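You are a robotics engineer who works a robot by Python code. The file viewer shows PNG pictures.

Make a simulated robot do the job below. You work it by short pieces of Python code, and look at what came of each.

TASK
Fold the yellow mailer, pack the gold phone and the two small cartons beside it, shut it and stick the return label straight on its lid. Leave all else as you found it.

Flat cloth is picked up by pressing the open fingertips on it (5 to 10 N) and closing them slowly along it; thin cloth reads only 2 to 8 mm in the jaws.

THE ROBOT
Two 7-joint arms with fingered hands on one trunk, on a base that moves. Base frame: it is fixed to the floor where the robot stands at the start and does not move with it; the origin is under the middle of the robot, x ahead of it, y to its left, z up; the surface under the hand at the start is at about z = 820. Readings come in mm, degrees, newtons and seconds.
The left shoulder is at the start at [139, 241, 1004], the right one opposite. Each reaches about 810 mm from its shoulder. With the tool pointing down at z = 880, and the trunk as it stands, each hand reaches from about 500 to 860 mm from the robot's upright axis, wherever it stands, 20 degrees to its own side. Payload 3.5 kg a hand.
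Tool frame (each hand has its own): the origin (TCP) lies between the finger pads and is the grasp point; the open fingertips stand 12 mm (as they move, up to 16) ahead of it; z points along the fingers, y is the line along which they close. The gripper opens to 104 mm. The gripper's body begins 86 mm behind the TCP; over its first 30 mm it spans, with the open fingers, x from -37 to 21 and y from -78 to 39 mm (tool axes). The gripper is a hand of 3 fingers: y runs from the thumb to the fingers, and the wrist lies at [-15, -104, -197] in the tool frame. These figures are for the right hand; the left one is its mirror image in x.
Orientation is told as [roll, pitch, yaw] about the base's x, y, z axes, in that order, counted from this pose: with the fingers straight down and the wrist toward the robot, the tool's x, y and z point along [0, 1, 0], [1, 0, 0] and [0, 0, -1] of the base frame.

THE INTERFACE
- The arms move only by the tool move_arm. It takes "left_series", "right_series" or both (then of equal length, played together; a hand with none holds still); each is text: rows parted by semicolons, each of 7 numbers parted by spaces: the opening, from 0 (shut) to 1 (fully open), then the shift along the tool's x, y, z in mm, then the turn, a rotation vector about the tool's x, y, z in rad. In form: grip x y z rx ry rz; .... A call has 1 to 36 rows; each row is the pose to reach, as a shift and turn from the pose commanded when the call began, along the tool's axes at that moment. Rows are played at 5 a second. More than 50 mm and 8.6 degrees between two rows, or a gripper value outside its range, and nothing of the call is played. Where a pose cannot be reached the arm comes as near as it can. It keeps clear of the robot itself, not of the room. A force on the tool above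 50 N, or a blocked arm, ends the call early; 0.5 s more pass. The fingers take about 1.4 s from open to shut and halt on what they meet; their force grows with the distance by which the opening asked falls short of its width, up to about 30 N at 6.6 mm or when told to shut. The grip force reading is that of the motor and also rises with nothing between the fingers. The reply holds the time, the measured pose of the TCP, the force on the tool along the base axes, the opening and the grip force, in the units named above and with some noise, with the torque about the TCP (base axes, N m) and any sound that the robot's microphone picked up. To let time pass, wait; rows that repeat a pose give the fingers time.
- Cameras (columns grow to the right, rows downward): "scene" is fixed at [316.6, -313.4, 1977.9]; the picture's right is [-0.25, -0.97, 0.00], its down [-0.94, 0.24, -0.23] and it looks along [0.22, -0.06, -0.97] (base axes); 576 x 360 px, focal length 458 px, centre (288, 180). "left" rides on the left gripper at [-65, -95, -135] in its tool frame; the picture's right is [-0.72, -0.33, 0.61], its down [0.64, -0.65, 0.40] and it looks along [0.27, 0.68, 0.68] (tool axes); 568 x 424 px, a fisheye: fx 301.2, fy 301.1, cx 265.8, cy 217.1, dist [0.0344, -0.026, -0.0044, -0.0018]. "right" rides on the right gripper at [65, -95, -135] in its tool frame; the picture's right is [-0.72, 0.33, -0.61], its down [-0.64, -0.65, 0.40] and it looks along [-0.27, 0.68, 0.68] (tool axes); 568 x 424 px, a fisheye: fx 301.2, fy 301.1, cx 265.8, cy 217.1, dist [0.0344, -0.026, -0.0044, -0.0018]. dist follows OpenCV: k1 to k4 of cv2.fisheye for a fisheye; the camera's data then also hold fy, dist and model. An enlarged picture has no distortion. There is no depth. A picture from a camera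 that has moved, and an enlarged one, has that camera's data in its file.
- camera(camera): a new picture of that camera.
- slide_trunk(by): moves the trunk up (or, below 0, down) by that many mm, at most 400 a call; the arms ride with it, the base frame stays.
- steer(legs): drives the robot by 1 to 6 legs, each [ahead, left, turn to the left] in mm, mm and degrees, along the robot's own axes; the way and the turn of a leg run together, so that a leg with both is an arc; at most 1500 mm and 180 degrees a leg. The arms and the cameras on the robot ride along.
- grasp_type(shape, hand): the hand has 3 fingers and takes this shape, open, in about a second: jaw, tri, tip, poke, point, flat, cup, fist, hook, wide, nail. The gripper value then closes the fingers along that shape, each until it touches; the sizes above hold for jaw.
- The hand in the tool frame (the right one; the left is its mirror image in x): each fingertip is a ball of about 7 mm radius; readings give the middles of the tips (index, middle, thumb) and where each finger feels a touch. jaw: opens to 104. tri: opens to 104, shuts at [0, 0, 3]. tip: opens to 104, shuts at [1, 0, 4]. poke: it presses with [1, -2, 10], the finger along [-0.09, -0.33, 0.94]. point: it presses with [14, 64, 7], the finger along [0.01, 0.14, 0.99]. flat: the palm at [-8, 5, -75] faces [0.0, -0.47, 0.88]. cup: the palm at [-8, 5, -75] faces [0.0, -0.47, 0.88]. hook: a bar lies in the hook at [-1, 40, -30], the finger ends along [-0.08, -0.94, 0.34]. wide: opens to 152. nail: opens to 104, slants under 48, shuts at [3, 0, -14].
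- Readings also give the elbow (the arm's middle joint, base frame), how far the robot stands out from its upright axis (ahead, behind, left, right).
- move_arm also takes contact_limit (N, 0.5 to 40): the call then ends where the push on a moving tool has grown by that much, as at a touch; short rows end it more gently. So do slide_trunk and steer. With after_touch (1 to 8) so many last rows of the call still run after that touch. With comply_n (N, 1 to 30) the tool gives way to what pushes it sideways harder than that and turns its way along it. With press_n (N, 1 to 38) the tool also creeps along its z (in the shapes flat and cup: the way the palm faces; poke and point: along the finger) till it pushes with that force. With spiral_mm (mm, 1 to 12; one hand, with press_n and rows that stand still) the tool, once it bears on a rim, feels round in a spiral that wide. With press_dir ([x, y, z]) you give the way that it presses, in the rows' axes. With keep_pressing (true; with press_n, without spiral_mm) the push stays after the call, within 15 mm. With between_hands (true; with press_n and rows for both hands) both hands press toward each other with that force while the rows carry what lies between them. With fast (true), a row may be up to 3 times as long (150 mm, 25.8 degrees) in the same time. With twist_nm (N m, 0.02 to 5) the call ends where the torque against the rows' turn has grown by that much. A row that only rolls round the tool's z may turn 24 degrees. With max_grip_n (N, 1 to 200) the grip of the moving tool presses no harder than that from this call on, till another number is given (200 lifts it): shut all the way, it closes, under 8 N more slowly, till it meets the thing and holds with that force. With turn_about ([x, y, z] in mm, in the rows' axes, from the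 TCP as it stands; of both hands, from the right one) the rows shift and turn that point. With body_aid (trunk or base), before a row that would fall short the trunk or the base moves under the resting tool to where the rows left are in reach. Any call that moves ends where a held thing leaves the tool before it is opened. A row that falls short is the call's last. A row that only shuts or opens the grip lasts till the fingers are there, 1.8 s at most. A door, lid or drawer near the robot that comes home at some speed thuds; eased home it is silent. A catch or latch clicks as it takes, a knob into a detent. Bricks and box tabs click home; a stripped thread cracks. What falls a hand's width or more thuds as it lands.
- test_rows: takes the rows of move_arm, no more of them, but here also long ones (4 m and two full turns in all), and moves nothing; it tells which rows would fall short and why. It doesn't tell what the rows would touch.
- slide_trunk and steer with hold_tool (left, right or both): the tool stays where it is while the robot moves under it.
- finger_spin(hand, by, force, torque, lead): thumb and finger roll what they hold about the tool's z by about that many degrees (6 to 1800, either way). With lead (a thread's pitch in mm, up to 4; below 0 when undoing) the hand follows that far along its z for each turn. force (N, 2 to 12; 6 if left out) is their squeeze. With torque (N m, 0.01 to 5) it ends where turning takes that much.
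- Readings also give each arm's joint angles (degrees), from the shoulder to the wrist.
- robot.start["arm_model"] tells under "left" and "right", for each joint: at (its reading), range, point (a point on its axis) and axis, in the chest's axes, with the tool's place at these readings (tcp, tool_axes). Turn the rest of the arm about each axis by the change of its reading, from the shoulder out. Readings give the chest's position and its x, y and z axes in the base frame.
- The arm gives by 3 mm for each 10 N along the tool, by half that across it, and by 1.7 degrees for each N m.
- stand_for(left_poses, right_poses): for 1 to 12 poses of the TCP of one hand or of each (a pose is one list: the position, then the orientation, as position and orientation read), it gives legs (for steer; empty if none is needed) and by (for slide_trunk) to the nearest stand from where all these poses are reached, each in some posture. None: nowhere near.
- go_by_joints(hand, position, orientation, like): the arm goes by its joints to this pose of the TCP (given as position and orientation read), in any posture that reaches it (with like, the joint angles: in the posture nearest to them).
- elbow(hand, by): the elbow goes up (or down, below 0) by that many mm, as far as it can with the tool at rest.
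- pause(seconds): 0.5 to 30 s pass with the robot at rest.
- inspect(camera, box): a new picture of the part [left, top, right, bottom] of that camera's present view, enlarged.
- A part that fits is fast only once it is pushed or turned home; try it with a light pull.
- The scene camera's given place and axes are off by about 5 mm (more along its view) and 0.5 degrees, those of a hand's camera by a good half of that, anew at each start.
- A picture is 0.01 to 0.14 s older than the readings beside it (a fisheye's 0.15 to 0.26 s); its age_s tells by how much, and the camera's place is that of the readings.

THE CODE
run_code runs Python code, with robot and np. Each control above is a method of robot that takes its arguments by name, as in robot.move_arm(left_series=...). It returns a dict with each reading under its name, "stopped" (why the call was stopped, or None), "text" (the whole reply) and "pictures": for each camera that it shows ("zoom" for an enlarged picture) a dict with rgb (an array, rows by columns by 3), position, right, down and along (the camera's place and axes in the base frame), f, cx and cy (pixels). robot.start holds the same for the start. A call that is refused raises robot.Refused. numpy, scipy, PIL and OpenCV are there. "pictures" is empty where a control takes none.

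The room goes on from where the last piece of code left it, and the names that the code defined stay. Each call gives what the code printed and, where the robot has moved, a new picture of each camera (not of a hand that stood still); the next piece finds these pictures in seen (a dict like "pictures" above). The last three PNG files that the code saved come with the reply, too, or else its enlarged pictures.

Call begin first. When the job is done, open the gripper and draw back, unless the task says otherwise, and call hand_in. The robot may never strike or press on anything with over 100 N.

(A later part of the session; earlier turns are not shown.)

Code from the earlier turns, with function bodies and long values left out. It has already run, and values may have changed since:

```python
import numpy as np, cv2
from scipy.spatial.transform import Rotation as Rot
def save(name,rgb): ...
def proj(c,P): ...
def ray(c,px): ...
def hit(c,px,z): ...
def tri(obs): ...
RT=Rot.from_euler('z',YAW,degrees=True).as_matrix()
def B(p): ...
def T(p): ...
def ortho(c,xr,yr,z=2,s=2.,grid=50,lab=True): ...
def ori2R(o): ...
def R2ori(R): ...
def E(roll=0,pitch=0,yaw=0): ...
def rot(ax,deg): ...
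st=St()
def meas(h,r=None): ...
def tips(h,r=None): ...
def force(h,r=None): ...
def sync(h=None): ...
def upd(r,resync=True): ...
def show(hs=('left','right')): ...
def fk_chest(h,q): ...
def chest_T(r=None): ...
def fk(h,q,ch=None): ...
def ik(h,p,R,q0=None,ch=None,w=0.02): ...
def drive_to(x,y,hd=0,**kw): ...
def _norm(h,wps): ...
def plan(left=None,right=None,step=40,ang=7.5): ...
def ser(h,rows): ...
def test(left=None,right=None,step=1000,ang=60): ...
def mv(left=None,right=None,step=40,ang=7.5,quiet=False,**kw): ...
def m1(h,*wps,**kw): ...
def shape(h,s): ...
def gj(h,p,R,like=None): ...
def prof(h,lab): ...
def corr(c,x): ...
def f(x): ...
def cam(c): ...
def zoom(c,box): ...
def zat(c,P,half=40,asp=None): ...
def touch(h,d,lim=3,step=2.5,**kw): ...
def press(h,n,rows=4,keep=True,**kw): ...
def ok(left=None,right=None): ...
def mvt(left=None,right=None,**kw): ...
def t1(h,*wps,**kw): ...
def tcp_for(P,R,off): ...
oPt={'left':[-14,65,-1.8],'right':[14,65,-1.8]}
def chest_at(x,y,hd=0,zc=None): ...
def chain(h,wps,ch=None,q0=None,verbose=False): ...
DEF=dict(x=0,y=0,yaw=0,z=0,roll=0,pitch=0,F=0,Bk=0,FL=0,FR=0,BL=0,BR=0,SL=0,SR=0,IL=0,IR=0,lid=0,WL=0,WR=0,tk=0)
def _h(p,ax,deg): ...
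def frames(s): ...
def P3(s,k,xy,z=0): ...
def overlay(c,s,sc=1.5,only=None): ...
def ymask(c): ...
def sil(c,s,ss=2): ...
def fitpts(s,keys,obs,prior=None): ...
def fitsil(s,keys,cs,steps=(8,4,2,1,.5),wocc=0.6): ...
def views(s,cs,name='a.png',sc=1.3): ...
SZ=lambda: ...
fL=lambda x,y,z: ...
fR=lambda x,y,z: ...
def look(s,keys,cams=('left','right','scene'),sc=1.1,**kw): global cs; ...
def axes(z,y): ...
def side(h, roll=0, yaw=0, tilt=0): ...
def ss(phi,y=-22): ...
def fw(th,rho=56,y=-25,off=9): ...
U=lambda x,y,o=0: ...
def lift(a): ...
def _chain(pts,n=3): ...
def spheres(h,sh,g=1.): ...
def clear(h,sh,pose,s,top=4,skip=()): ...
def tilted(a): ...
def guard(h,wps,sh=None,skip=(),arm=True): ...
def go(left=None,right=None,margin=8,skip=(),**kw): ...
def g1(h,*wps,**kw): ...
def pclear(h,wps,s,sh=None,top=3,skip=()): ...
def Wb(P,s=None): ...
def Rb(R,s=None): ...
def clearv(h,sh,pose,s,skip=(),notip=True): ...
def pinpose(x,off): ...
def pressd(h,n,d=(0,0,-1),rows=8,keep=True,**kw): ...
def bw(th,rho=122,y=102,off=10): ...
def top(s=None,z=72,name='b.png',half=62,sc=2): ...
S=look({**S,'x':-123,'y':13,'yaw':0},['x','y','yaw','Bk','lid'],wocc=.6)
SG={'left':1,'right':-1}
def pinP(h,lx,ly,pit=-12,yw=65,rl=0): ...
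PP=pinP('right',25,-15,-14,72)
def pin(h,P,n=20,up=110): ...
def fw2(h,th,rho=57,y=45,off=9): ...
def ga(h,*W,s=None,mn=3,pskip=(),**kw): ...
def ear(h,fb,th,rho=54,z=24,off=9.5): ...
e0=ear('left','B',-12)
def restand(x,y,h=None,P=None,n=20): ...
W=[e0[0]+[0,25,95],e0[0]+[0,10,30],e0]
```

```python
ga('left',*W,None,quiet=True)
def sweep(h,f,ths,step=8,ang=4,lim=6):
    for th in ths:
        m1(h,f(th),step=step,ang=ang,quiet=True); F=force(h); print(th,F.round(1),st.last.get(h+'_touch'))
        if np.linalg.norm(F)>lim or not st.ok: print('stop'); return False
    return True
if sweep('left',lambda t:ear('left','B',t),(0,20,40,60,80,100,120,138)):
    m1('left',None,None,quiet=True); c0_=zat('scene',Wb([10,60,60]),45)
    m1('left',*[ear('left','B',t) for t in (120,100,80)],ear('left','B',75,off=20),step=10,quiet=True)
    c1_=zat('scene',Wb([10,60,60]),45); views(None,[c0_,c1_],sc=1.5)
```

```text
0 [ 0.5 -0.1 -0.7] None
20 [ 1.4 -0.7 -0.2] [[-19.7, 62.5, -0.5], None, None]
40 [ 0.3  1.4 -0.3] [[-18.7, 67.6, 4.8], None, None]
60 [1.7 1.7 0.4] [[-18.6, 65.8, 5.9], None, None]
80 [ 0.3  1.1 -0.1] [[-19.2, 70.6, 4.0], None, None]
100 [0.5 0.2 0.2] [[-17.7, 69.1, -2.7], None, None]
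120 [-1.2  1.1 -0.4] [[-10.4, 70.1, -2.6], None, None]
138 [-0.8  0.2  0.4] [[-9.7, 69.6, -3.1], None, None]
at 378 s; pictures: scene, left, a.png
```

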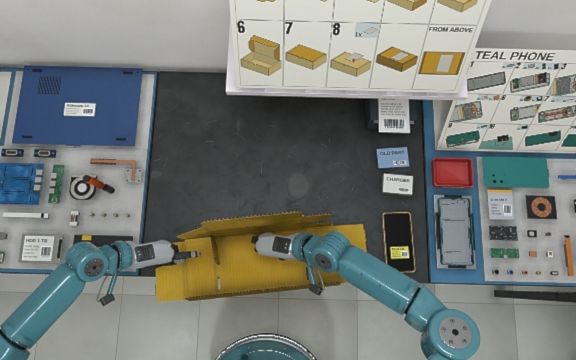

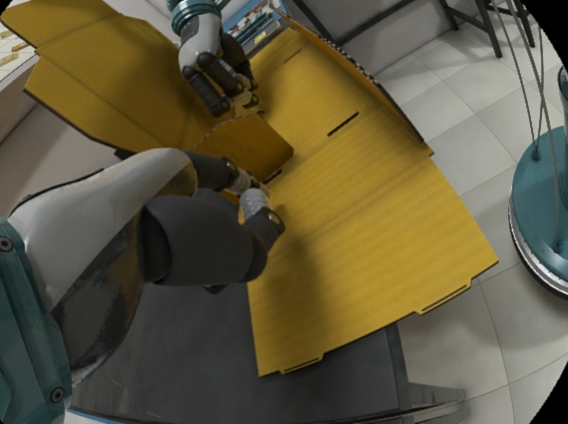

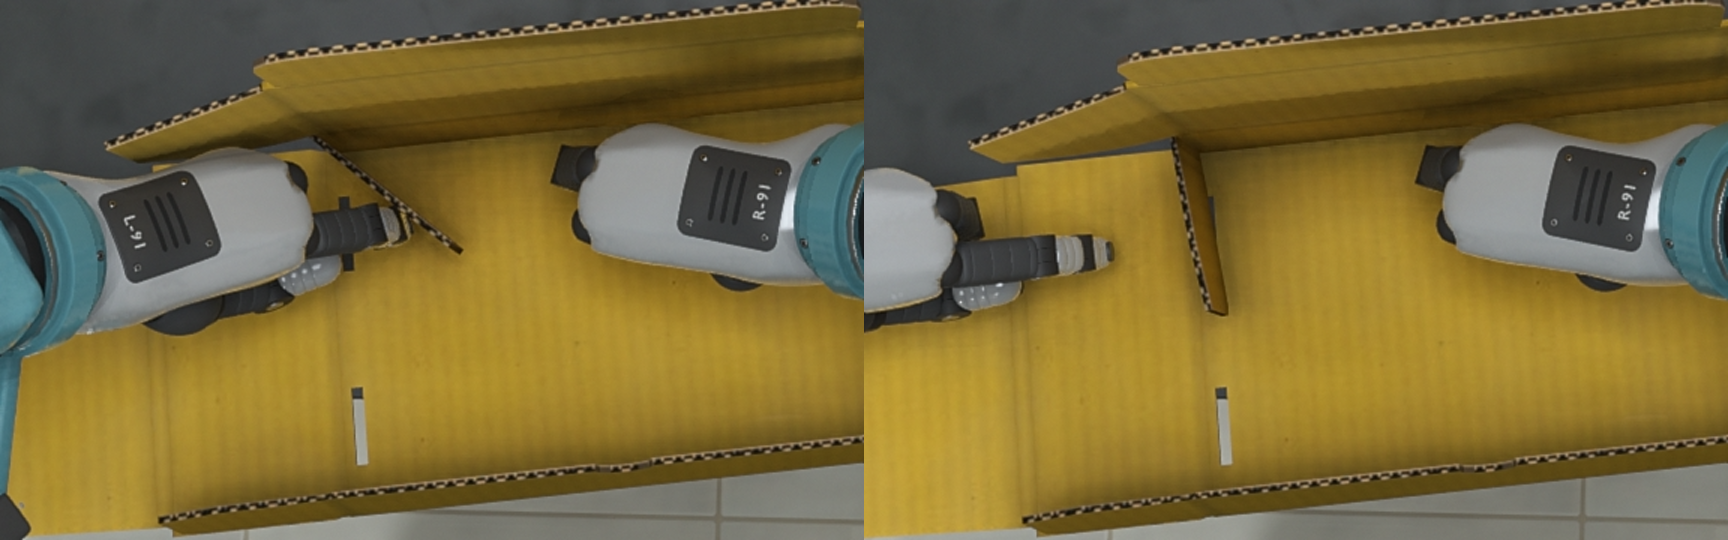

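```python
S['BL']=95
S=look(S,['x','y','yaw'],cams=('left','scene'),wocc=.4)
e0=ear('left','F',-14)
p=st.cmd['left'][0]
ga('left',p+[-5,15,40],p+[-15,25,85],(e0[0]+[0,0,85],e0[1]),e0,None,quiet=True,mn=1)
if sweep('left',lambda t:ear('left','F',t),(0,20,40,60,80,100,120,134)):
    m1('left',None,None,quiet=True); c0_=zat('scene',Wb([10,60,60]),45)
    m1('left',*[ear('left','F',t) for t in (120,100,80)],ear('left','F',75,off=20),step=10,quiet=True)
    c1_=zat('scene',Wb([10,60,60]),45); views(None,[c0_,c1_],'b.png',sc=1.5)
```

```text
{'x': -127.5, 'y': 22.0, 'yaw': 8.5, 'F': 96.0, 'Bk': 91.5, 'BL': 95.0, 'lid': 2.0, 'WL': 10.0, 'WR': -2.0}
0 [-0.4  0.3 -0.2] None
20 [-3.1 -0.1  1.5] [[-12.3, 68.0, 6.2], None, None]
40 [-1.   0.6 -1. ] [[-8.2, 69.9, 4.7], None, None]
60 [-1.6  1.6  0.5] [[-9.6, 69.4, 5.0], None, None]
80 [-1.7  0.6 -0.3] [[-11.0, 69.0, -0.3], None, None]
100 [-0.5  0.4 -0.6] [[-16.3, 68.4, -1.2], None, None]
120 [0.3 0.5 0.3] [[-19.2, 69.3, -2.8], None, None]
134 [ 0.1 -0.3  1.5] [[-19.2, 64.1, -16.4], None, None]
at 394 s; pictures: scene, left, a.png, b.png
```

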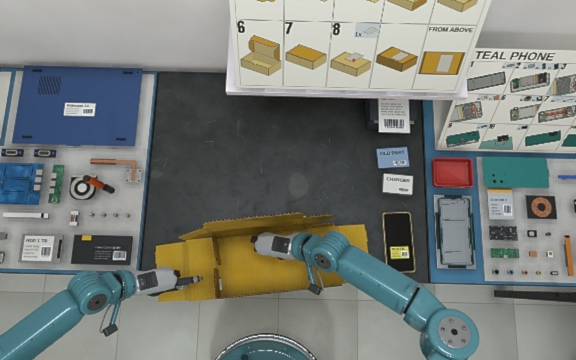

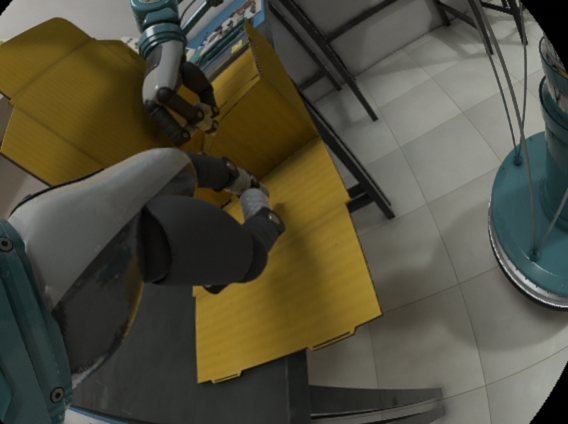

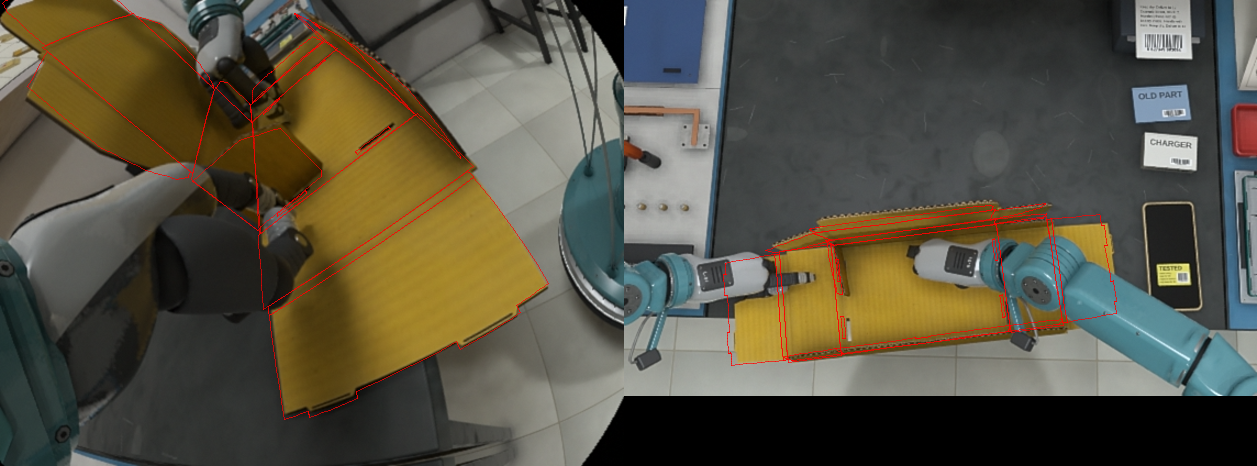

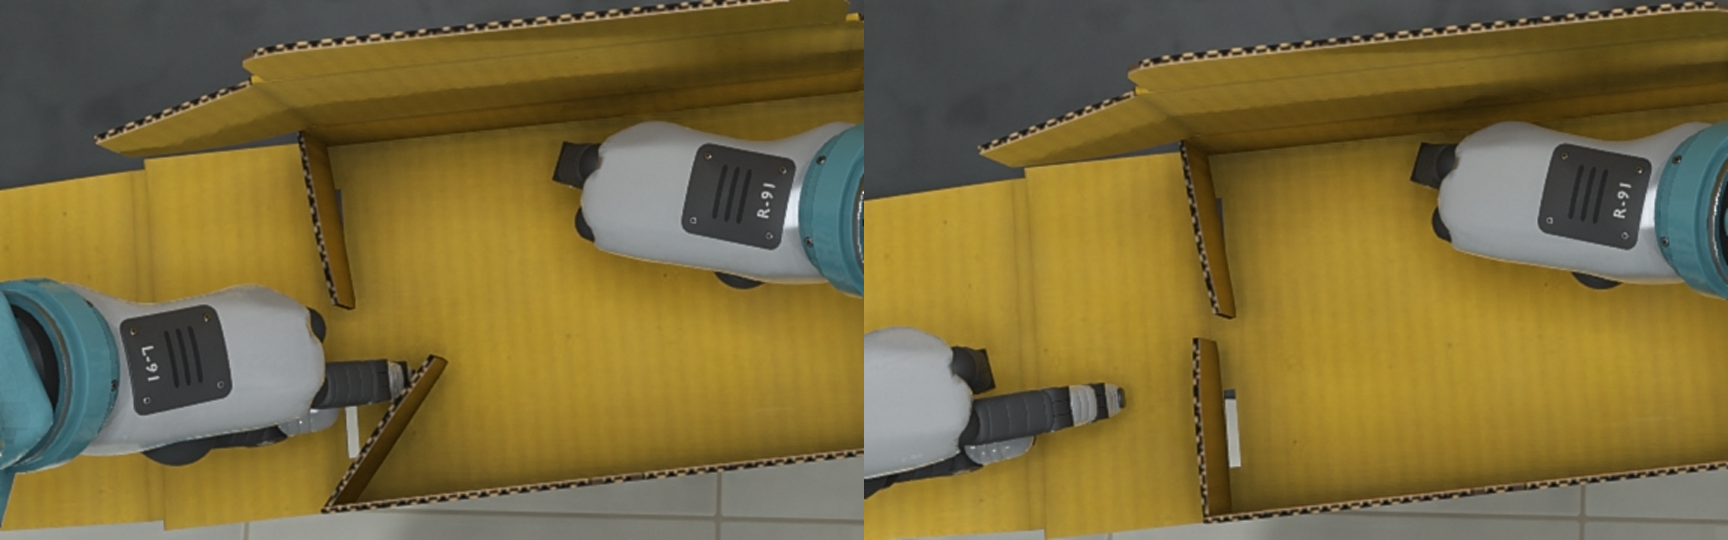

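```python
fs=r'''
def armmask(c):
    H,W=c['rgb'].shape[:2]; m=np.zeros((H,W),np.uint8)
    for h in('left','right'):
        p,R=meas(h); sh=st.last[h+'_shape']; sh=sh if sh in('jaw','tip','point','poke') else 'jaw'
        n,A=spheres(h,sh,min(1,st.last[h+'_opening']/100)); C=A[:,:3]@R.T+p; r=A[:,3]+4
        pts=fk(h,st.last[h+'_joint angles'])[2]; C=np.vstack([C,np.linspace(pts[5],pts[3],12),np.linspace(pts[3],pts[1],8)]); r=np.r_[r,[55]*20]
        cp=T(c['position']); al=RT.T@np.array(c['along'])
        for x,rr in zip(C,r):
            d=x-cp; L=np.linalg.norm(d)
            if L<rr+15 or d@al<0.2*L: continue
            u=np.cross(d,[0.3,0.5,0.8]); u/=np.linalg.norm(u); v=np.cross(d/L,u); a=np.linspace(0,6.28,12)
            q=proj(c,B(x+rr*(np.outer(np.cos(a),u)+np.outer(np.sin(a),v))))
            if np.abs(q).max()<2500: cv2.fillPoly(m,[q.astype(np.int32)],1)
    return m>0
def fitsil(s,keys,cs,steps=(6,3,1.5,.5),wocc=1.):
    Ms=[ymask(c).astype(float) for c in cs]; Ws=[(1-M)*(~armmask(c))*(np.asarray(c['rgb']).max(-1)>3) for c,M in zip(cs,Ms)]
    def cost(t):
        e=0
        for c,M,W in zip(cs,Ms,Ws):
            m=sil(c,t); e+=(M*(1-m)).sum()+(m*W).sum()
        return e
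    s={**DEF,**s}; best=cost(s)
    for h in steps:
        for it in range(6):
            imp=False
            for k in keys:
                hh=h*(0.35 if k in('yaw','roll','pitch') else 1 if k in('x','y','z') else 1.5)
                for sg in (1,-1):
                    mvd=False
                    while True:
                        t={**s,k:s[k]+sg*hh}; e=cost(t)
                        if e<best-0.5: best=e; s=t; imp=mvd=True
                        else: break
                    if mvd: break
            if not imp: break
    return {k:round(float(v),1) for k,v in s.items() if v!=0 or k in('x','y','yaw')}
'''
open('model.py','a').write(fs); exec(fs)
SZ=lambda: zoom('scene',[140,135,390,330])
S.update(FL=94,F=89)
p=st.cmd['left'][0]
g1('left',p+[0,15,40],p+[0,25,110],([-170,220,190],E(0,0,-45)),quiet=True)
p=st.cmd['right'][0]
g1('right',p+[0,0,30],p+[-15,0,110],([-190,-200,190],E(0,0,45)),quiet=True)
S=look(S,['x','y','yaw','Bk','lid'])
```

```text
{'x': -132.0, 'y': 10.5, 'yaw': 7.3, 'F': 89.0, 'Bk': 88.5, 'FL': 94.0, 'BL': 95.0, 'lid': 4.2, 'WL': 10.0, 'WR': -2.0}
at 399 s; pictures: scene, right, left, a.png
```

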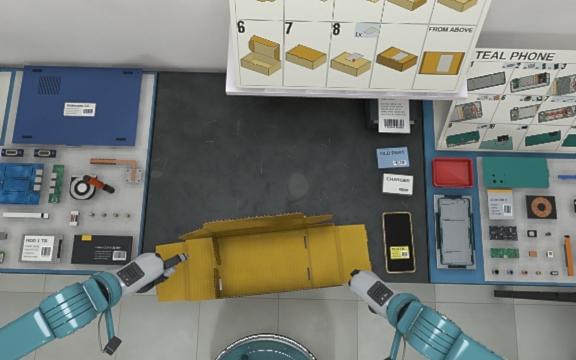

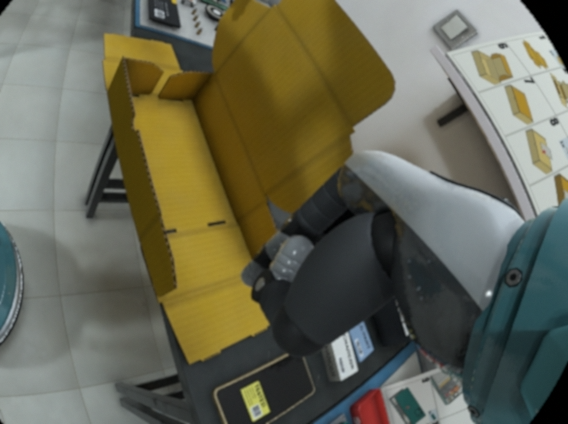

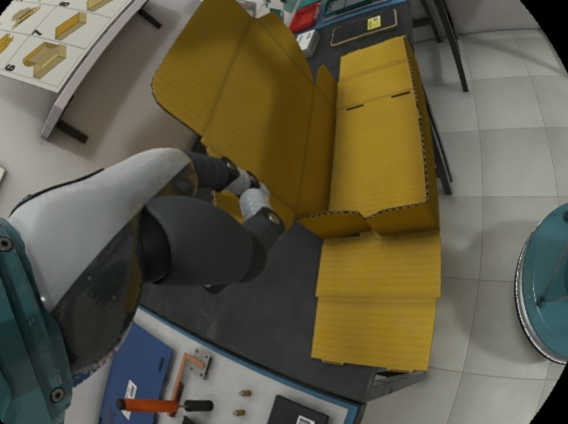

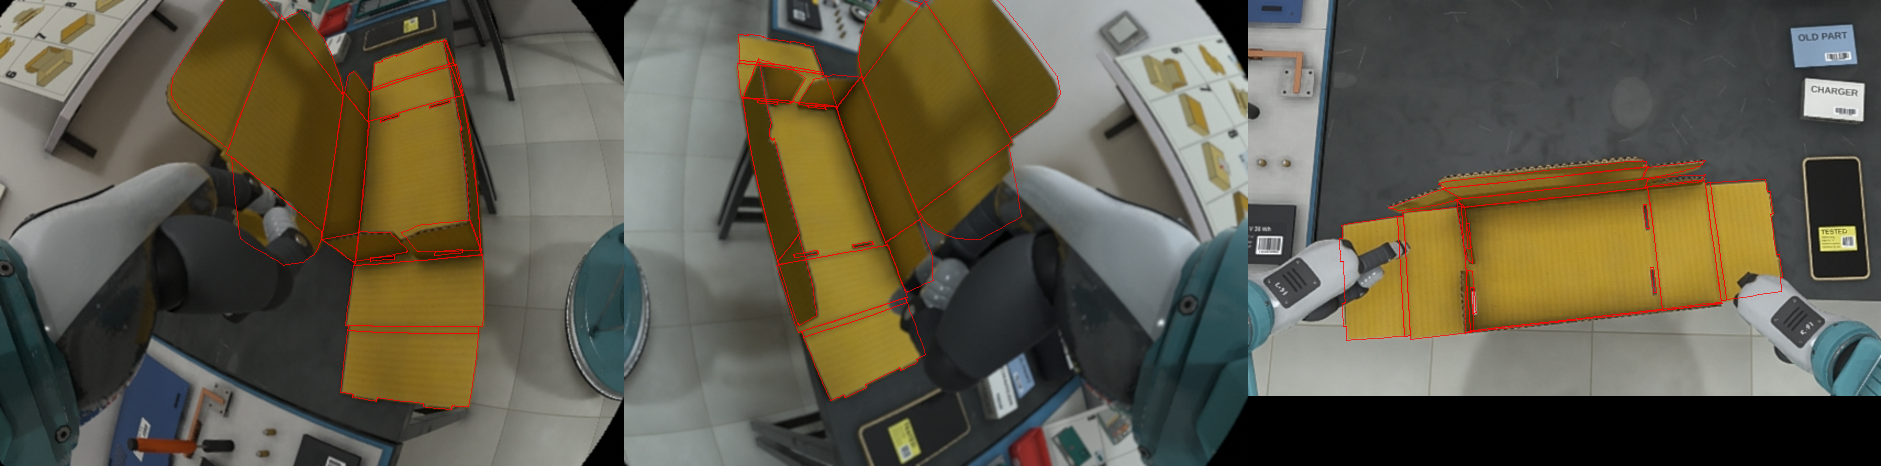

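```python
drive_to(-575,-15,hold_tool='both')
shape('left','poke'); shape('right','point')
PP=pinP('left',22,10,-14,72)
print(clear('left','poke',PP,S,4,skip=('floor',)))
pin('left',PP,22,up=130)
e0=ear('right','B',-12)
W=[([-140,-290,130],e0[1]),e0[0]+[0,-25,95],e0[0]+[0,-10,30],e0]
print(pclear('right',W,S),guard('right',W),ok(right=W+[ear('right','B',t) for t in (0,60,138)]))
```

```text
robot at [-576.  -20.    0.] 0.1 None
index/table:4 wrist/WL:19 middle/Bk:23 palm/lid:24
left p [-109.7   20.5   13.1] ori [ -0.2 -15.3 -64.6] F [-1.4  2.5 22.3] open 0.1 gf 0.1 poke q [ 67  42 -84 108  61 -30   3] elb [-294.  407.  225.]
  >> None ['left_touch: [[-4.9, 1.6, 9.8], -, -]']
[('index/BR', (9.0, '25/28')), ('thumb/BR', (16.0, '28/28')), ('index/table', (17.0, '28/28'))] [((43, 'wrist', 15), 'cartons'), ((69, 'cam', 15), 'rtray')] True
at 408 s; pictures: scene, left
```

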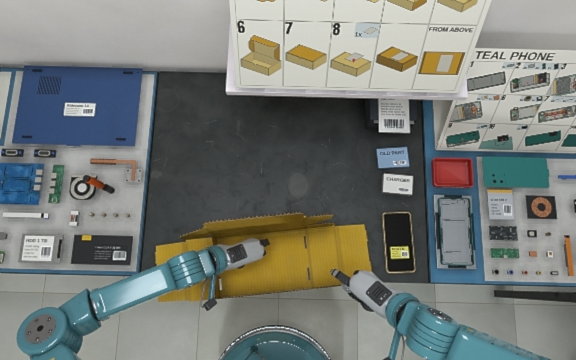

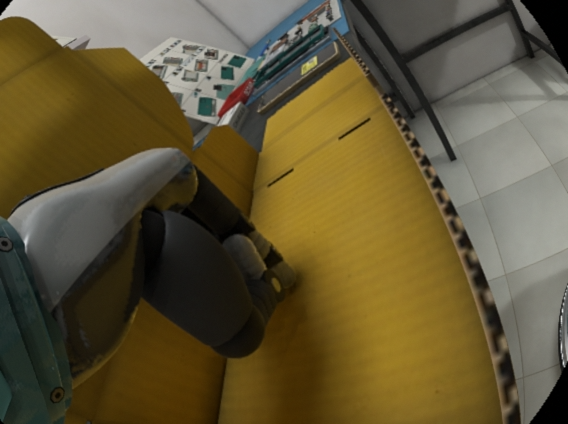

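```python
ga('right',*W,None,quiet=True)
if sweep('right',lambda t:ear('right','B',t),(0,20,40,60,80,100,120,136)):
    m1('right',None,None,quiet=True); c0_=zat('scene',Wb([10,-60,60]),45)
    m1('right',*[ear('right','B',t) for t in (120,100,80)],ear('right','B',75,off=20),step=10,quiet=True)
    c1_=zat('scene',Wb([10,-60,60]),45); views(None,[c0_,c1_],'b.png',sc=1.5)
S['BR']=93
S=look(S,['x','y','yaw'])
```

```text
0 [-0.1  0.2 -0.9] None
20 [ 1.1  0.  -0.2] [[19.0, 63.3, 0.6], None, None]
40 [ 0.8  0.4 -0.9] [[18.1, 67.4, 4.2], None, None]
60 [ 1.4 -0.6 -0.4] [[19.3, 66.7, 6.4], None, None]
80 [ 0.3 -1.  -0.1] [[17.8, 68.7, 4.6], None, None]
100 [ 0.4 -1.7 -0.1] [[18.6, 69.0, 5.0], None, None]
120 [ 0.6 -0.4 -0.1] [[11.9, 68.9, -3.0], None, None]
136 [-1.1  0.1 -0.3] [[11.7, 69.3, -4.2], None, None]
{'x': -132.5, 'y': 15.0, 'yaw': 7.1, 'F': 89.0, 'Bk': 88.5, 'FL': 94.0, 'BL': 95.0, 'BR': 93.0, 'lid': 4.2, 'WL': 10.0, 'WR': -2.0}
at 425 s; pictures: scene, right, b.png, a.png
```

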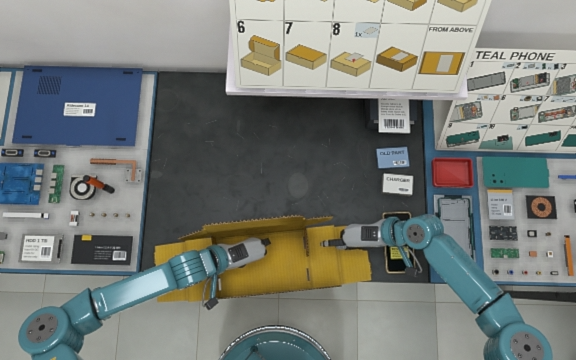

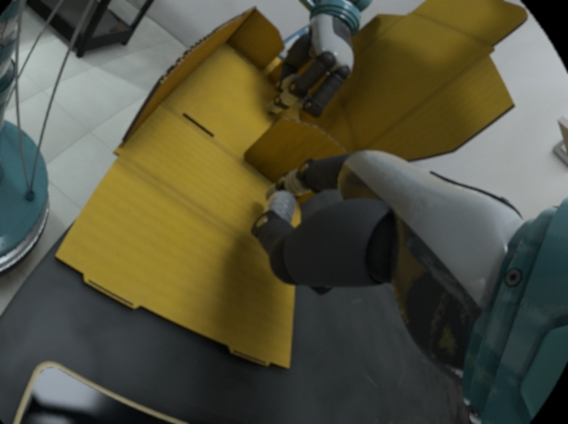

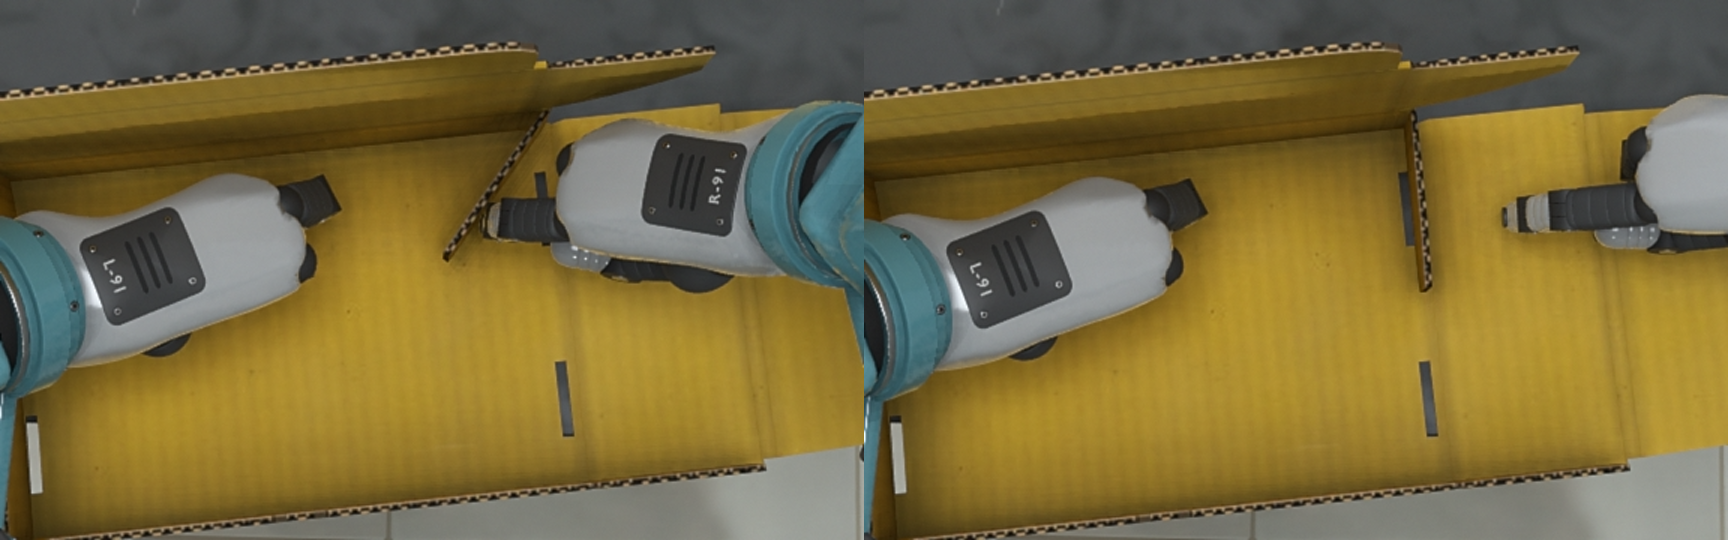

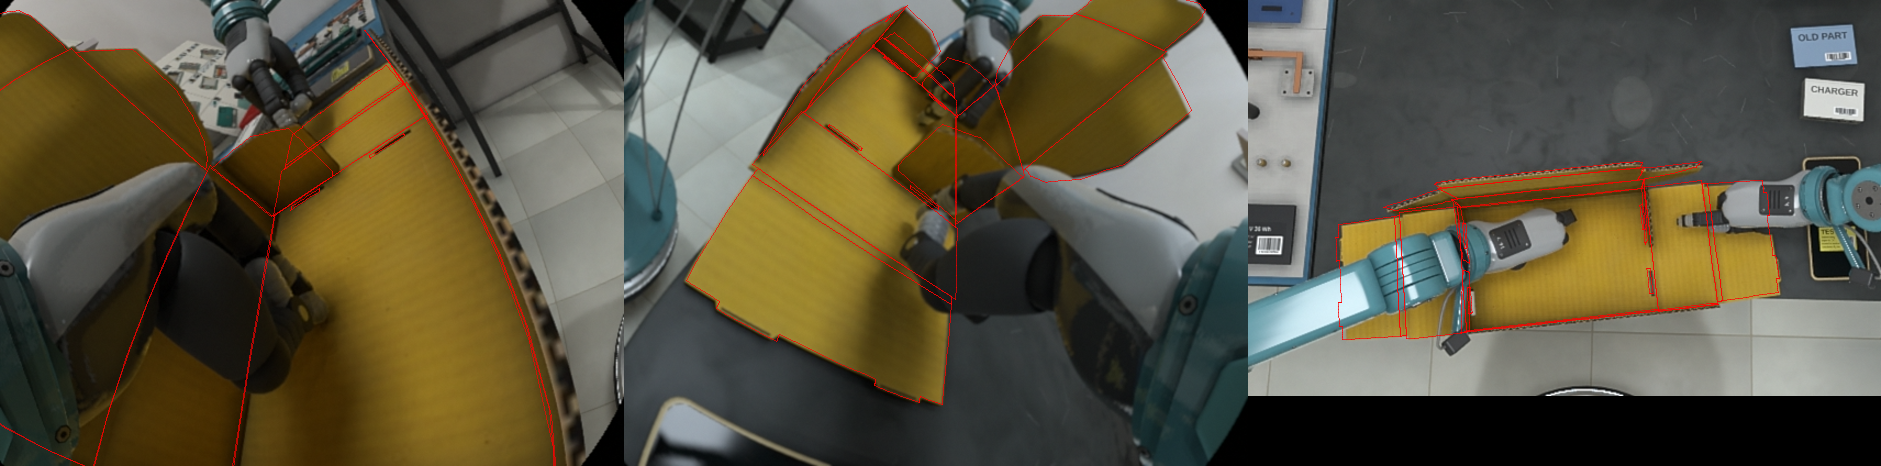

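```python
S.update(BR=91,y=12.5,F=87)
e0=ear('right','F',-14)
p=st.cmd['right'][0]
ga('right',p+[-5,-15,40],p+[-15,-25,85],(e0[0]+[0,0,85],e0[1]),e0,None,quiet=True,mn=1)
if sweep('right',lambda t:ear('right','F',t),(0,20,40,60,80,100,120,135)):
    m1('right',None,None,quiet=True); c0_=zat('scene',Wb([10,-60,60]),45)
    m1('right',*[ear('right','F',t) for t in (120,100,80)],ear('right','F',75,off=20),step=10,quiet=True)
    c1_=zat('scene',Wb([10,-60,60]),45); views(None,[c0_,c1_],'b.png',sc=1.5)
S['FR']=92
```

```text
0 [ 0.1 -0.3 -0.2] None
20 [-0.8 -0.5 -0.5] [[10.6, 67.6, 6.1], None, None]
40 [-0.6 -0.1 -0.1] [[9.4, 68.9, 6.0], None, None]
60 [-0.4 -1.1 -0.5] [[10.6, 68.7, 5.1], None, None]
80 [-0.6  0.  -0.3] [[10.2, 68.9, 4.5], None, None]
100 [ 1.  -0.8  0.9] [[16.8, 69.5, 0.0], None, None]
120 [ 0.1 -1.  -0.6] [[18.9, 68.0, -3.0], None, None]
135 [ 0.6 -0.6  0.2] [[19.0, 69.7, -2.9], None, None]
at 439 s; pictures: scene, right, b.png
```

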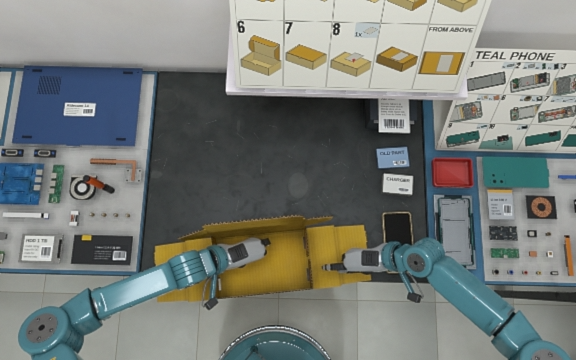

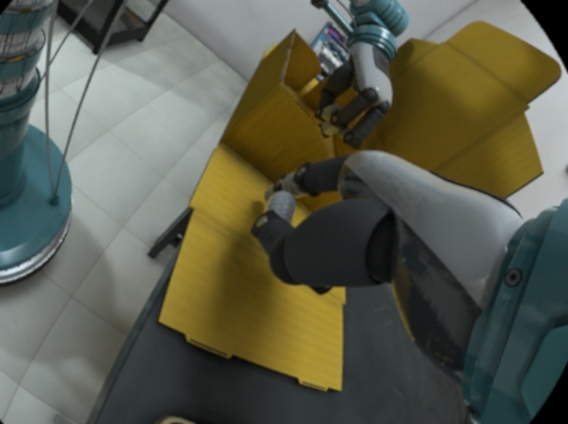

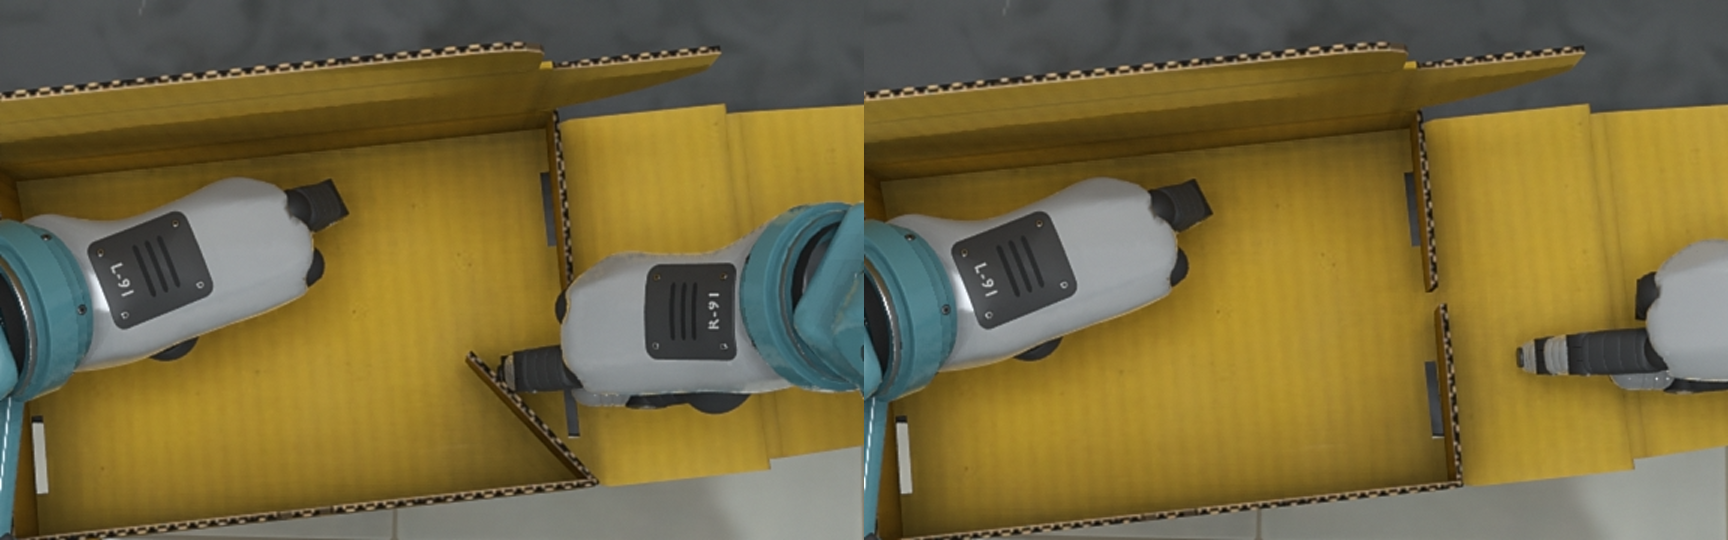

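```python
p=st.cmd['right'][0]
g1('right',p+[0,-15,40],p+[0,-25,110],([-170,-220,190],E(0,0,45)),quiet=True)
p=st.cmd['left'][0]
g1('left',p+[0,0,30],p+[-15,0,120],([-190,220,190],E(0,0,-45)),quiet=True)
drive_to(-690,20,hold_tool='both')
S=look(S,['x','y','yaw','Bk','lid'])
def s1(h,th,r=120,x=-42,off=9):
    g=SG[h]; t=np.radians(th)
    P=np.array([x,g*116.5,1.5])+r*np.array([0,g*np.cos(t),np.sin(t)])+off*np.array([0,g*np.sin(t),-np.cos(t)])
    R=Rb(E(0,np.interp(th,[0,30,95],[-66,-60,-35]),-g*np.interp(th,[0,30,95],[20,25,50])))
    return (tcp_for(Wb(P),R,oPt[h]),R)
for th in (-8,0,20,45,70,90,97): print(th,clear('left','point',s1('left',th),{**S,'SL':np.clip(th-3,0,90),'IL':8 if th>0 else 0},4))
print(chain('left',[s1('left',t) for t in (-10,20,60,97)],verbose=True)[:2])
```

```text
robot at [-691.   25.    0.] 0.4 None
{'x': -133.5, 'y': 12.5, 'yaw': 7.1, 'F': 87.0, 'Bk': 89.2, 'FL': 94.0, 'FR': 92.0, 'BL': 95.0, 'BR': 91.0, 'lid': 4.2, 'WL': 10.0, 'WR': -2.0}
-8 index/IL:8 middle/IL:35 thumb/IL:37 index/TL:38
0 index/IL:-8 thumb/IL:21 middle/IL:22 index/TL:35
20 index/IL:-5 thumb/IL:21 middle/IL:31 index/TL:34
45 index/IL:-1 thumb/IL:21 index/TL:34 index/SL:41
70 index/IL:0 thumb/IL:24 index/TL:34 index/SL:41
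90 index/IL:0 thumb/IL:27 index/TL:34 index/SL:41
97 index/IL:-8 thumb/IL:20 index/TL:35 thumb/TL:40
[ 12  39 -57  77  63  61 -24] 0.0 0.0 [[-592.0, 436.0, 101.0], [-439.0, 322.0, -104.0]]
[  8  52 -53  99  73  50 -33] 0.0 0.0 [[-604.0, 486.0, 144.0], [-438.0, 336.0, -24.0]]
[ 19  67 -54 122 105  27 -54] 0.0 0.0 [[-579.0, 534.0, 217.0], [-409.0, 343.0, 104.0]]
[  87   66 -113  126  144   23  -72] 0.0 0.0 [[-476.0, 528.0, 308.0], [-353.0, 309.0, 185.0]]
(np.float64(0.0), 18)
at 447 s; pictures: scene, right, left, a.png
```

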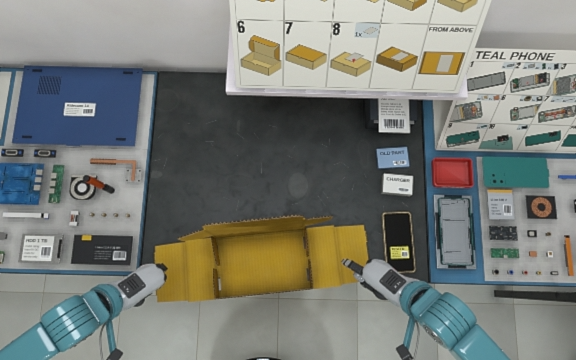

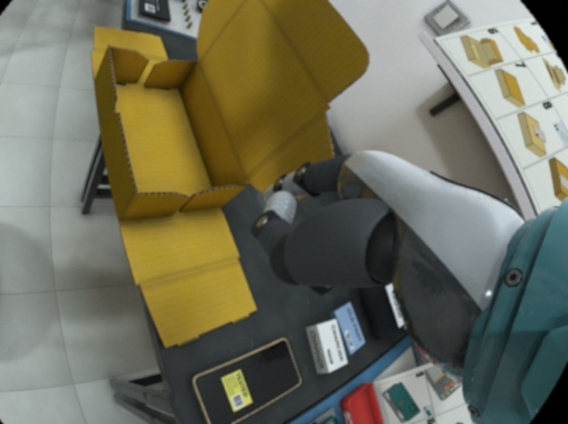

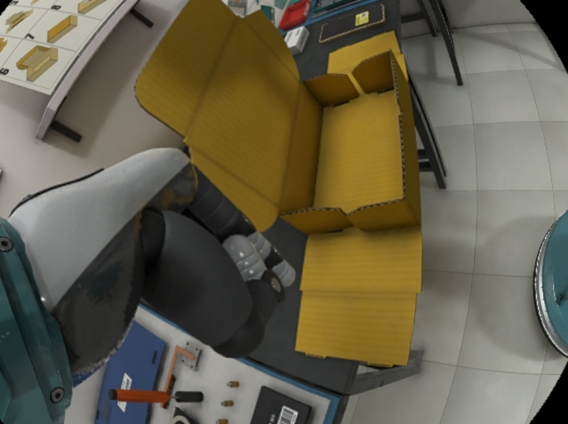

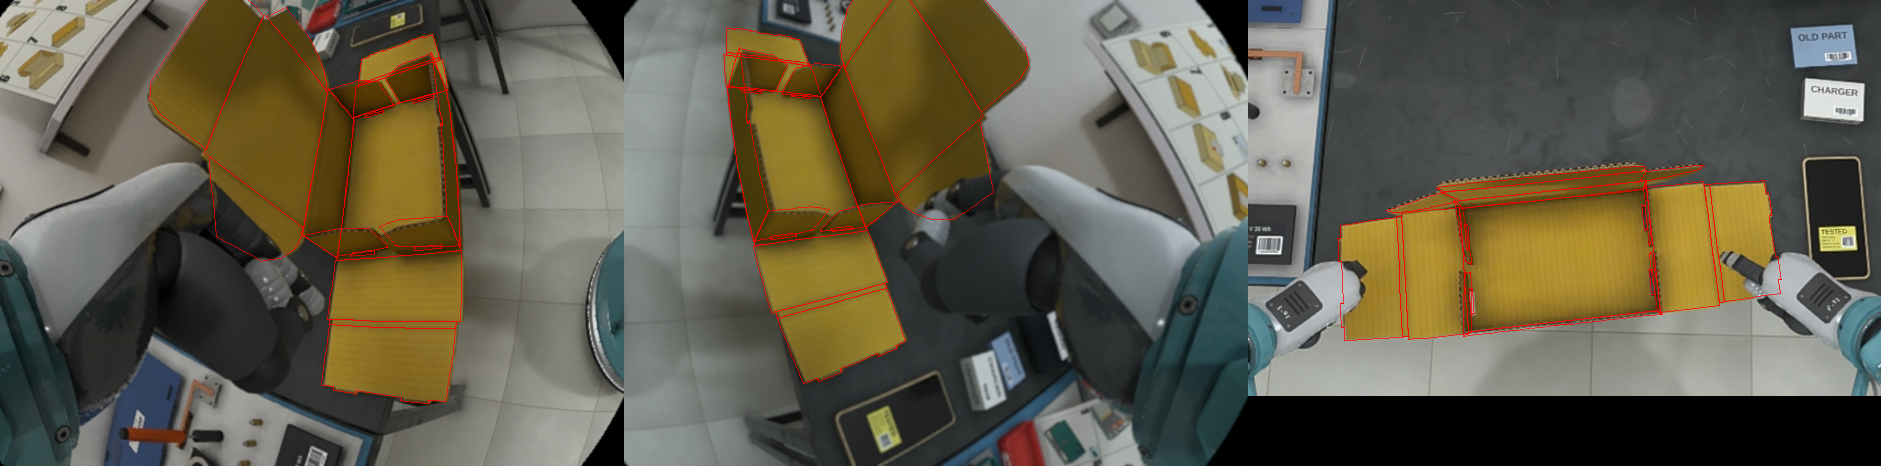

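```python
def couple(h,xt,fx=85,fy=98,fz=55,ty=155,D=107):
    g=SG[h]; Fp=np.array([fx,g*fy,fz]); dz=np.sqrt(D**2-(xt-fx)**2-(ty-fy)**2); Tp=np.array([xt,g*ty,fz+dz])
    # middle fingertip at Fp, thumb tip at Tp
    md=np.array([11*g,D/2-0.3,4]); th=np.array([0,-D/2+0.3,2.]); v=Fp-Tp
    R=axes([0,-g,0],v); 
    for i in range(3):
        a=R@(md-th); ax=np.cross(a,v); R=Rot.from_rotvec(ax/np.linalg.norm(a)/np.linalg.norm(v)).as_matrix()@R
    return (Wb(Fp-R@md),Rb(R),(D-15)/104)
for xt in (35,50,70,90,100):
    P=couple('left',xt); print(xt,R2ori(P[1]).round(),clear('left','jaw',P,S,6))
P=couple('left',38); W=[(P[0]+[-20,95,60],P[1],P[2]),P[0]+Rb(np.eye(3))@[0,70,0],P]
print(pclear('left',W,S,'jaw'),guard('left',W+[couple('left',100)],'jaw'))
for bx in (-560,-600,-640): print(chain('left',[([-150,300,190],side('left',30,20,10))]+W+[couple('left',100)],chest_at(bx,20))[:2])
```

```text
35 [-126.   41.  -35.] middle/Bk:1 middle/BL:8 thumb/WL:10 middle/lid:12 index/Bk:14 index/lid:15
50 [-137.   48.  -43.] thumb/WL:-4 middle/Bk:1 middle/BL:7 middle/lid:12 middle/WL:15 index/Bk:15
70 [-155.   56.  -58.] thumb/WL:-2 middle/Bk:1 middle/BL:4 middle/lid:12 middle/WL:15 index/Bk:17
90 [-178.   59.  -77.] middle/Bk:-1 middle/BL:0 middle/lid:12 middle/WL:15 middle/SL:16 index/Bk:16
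100 [169.  59. -87.] middle/Bk:-3 middle/BL:-2 middle/lid:12 middle/WL:15 index/Bk:16 middle/SL:16
[('middle/Bk', (1.0, '26/27')), ('middle/BL', (2.0, '26/27')), ('thumb/WL', (7.0, '27/27'))] [((-15, 'forearm', 14), 'ltray'), ((62, 'cam', 21), 'screwdriver')]
(np.float64(0.0), 7)
(np.float64(0.0), 13)
(np.float64(0.0), 20)
at 447 s; pictures: none, as the robot has not moved
```

```python
drive_to(-610,20,hold_tool='both')
shape('right','poke'); shape('left','jaw')
PP=pinP('right',18,-30,-14,72)
print(clear('right','poke',PP,S,4,skip=('floor',)))
pin('right',PP,22,up=140)
cp=lambda xt: couple('left',xt,fz=58,fy=99,ty=150)
P=cp(36)
ga('left',([-170,300,210],side('left',30,20,10)),(P[0]+[-25,100,70],P[1],P[2]))
q=st.last['left_joint angles']; print(fk('left',q)[2].round(0))
W=[P[0]+Rb(np.eye(3))@[0,70,0],P]
print(pclear('left',W,S,'jaw'),guard('left',W+[cp(100)],'jaw'))
```

```text
robot at [-613.   16.    0.] -0.1 None
index/table:4 thumb/FR:21 thumb/BR:25 thumb/table:25
right p [-109.5  -15.6   12.3] ori [ -0.  -14.8  78.9] F [-4.7 -2.7 23.1] open 0.0 gf 0.0 poke q [ 76  36 -90  90 106 -32 -44] elb [-292. -377.  250.]
  >> None ['right_touch: [[4.9, 2.2, 9.8], -, -]']
left p [-110.6  247.6  170.7] ori [-124.7   44.8  -32.7] F [ 0.  -0.4  0.4] open 91.3 gf 0.0 jaw q [ 42  61 -47  85 157 -58  44] elb [-428.  513.  219.]
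  >> None ['right_touch: [[3.8, 7.1, 10.4], -, -]']
[[-536.  192.  349.]
 [-536.  259.  349.]
 [-513.  338.  312.]
 [-431.  513.  221.]
 [-342.  515.  192.]
 [-164.  465.  155.]
 [-148.  412.  149.]]
[('middle/Bk', (1.0, '10/11')), ('middle/BL', (2.0, '10/11')), ('thumb/WL', (6.0, '11/11'))] [((2, 'forearm', 2), 'ltray'), ((63, 'cam', 9), 'screwdriver')]
at 464 s; pictures: scene, right, left
```

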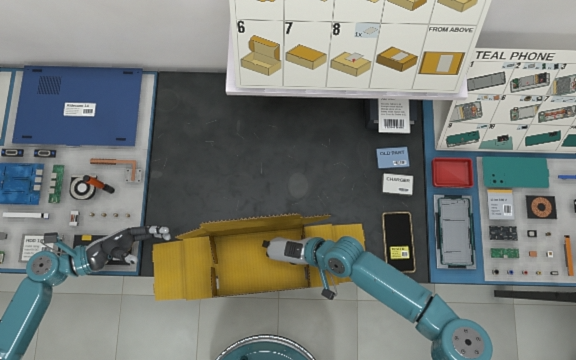

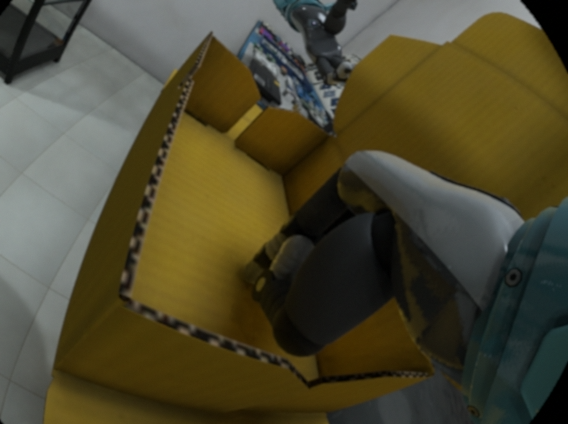

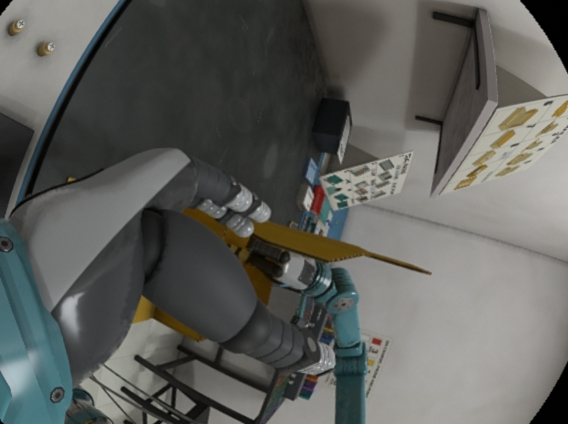

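```python
S=look(S,['x','y','yaw'],cams=('right','scene'))
cp=lambda xt: couple('left',xt,fz=60,fy=102,ty=141,D=100)
P=cp(38)
W=[(P[0]+Rb(np.eye(3))@[0,75,10],P[1],P[2]),P]
print(pclear('left',W,S,'jaw'),guard('left',W+[cp(100)],'jaw'))
ga('left',*W,None,mn=-1,quiet=True)
sweep('left',cp,(50,60,70,80,90),lim=7)
print(tips('left'),st.last['left_fingertips'])
c0_=zat('scene',Wb([40,60,100]),45); views(None,[c0_],'b.png',sc=1.5)
```

```text
{'x': -127.5, 'y': 21.0, 'yaw': 6.7, 'F': 87.0, 'Bk': 89.2, 'FL': 94.0, 'FR': 92.0, 'BL': 95.0, 'BR': 91.0, 'lid': 4.2, 'WL': 10.0, 'WR': -2.0}
[('thumb/WL', (1.0, '11/11')), ('middle/Bk', (1.0, '10/11')), ('middle/BL', (2.0, '10/11'))] [((17, 'palm', 2), 'ltray'), ((56, 'cam', 9), 'screwdriver')]
50 [-0.1 -0.1 -0.7] None
60 [-0.  -0.2  0.2] None
70 [0.4 0.6 0.2] [None, [16.7, 47.2, 4.1], [-8.2, -44.9, -24.4]]
80 [ 0.9 -0.7 -0.2] [None, [16.0, 48.4, 3.6], [-8.7, -40.6, -24.4]]
90 [0.3 1.5 1.5] [None, [16.7, 48.4, 4.6], [-8.1, -45.3, -22.8]]
[[-40.31620874 136.64985614  62.77337578]
 [-56.32439712 132.88070237  60.6802001 ]
 [-56.47510421 170.79279484 153.17890567]] [[-5.9, 48.6, 3.5], [10.6, 50.2, 3.7], [0.0, -49.2, 2.9]]
at 472 s; pictures: scene, left, a.png, b.png
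```

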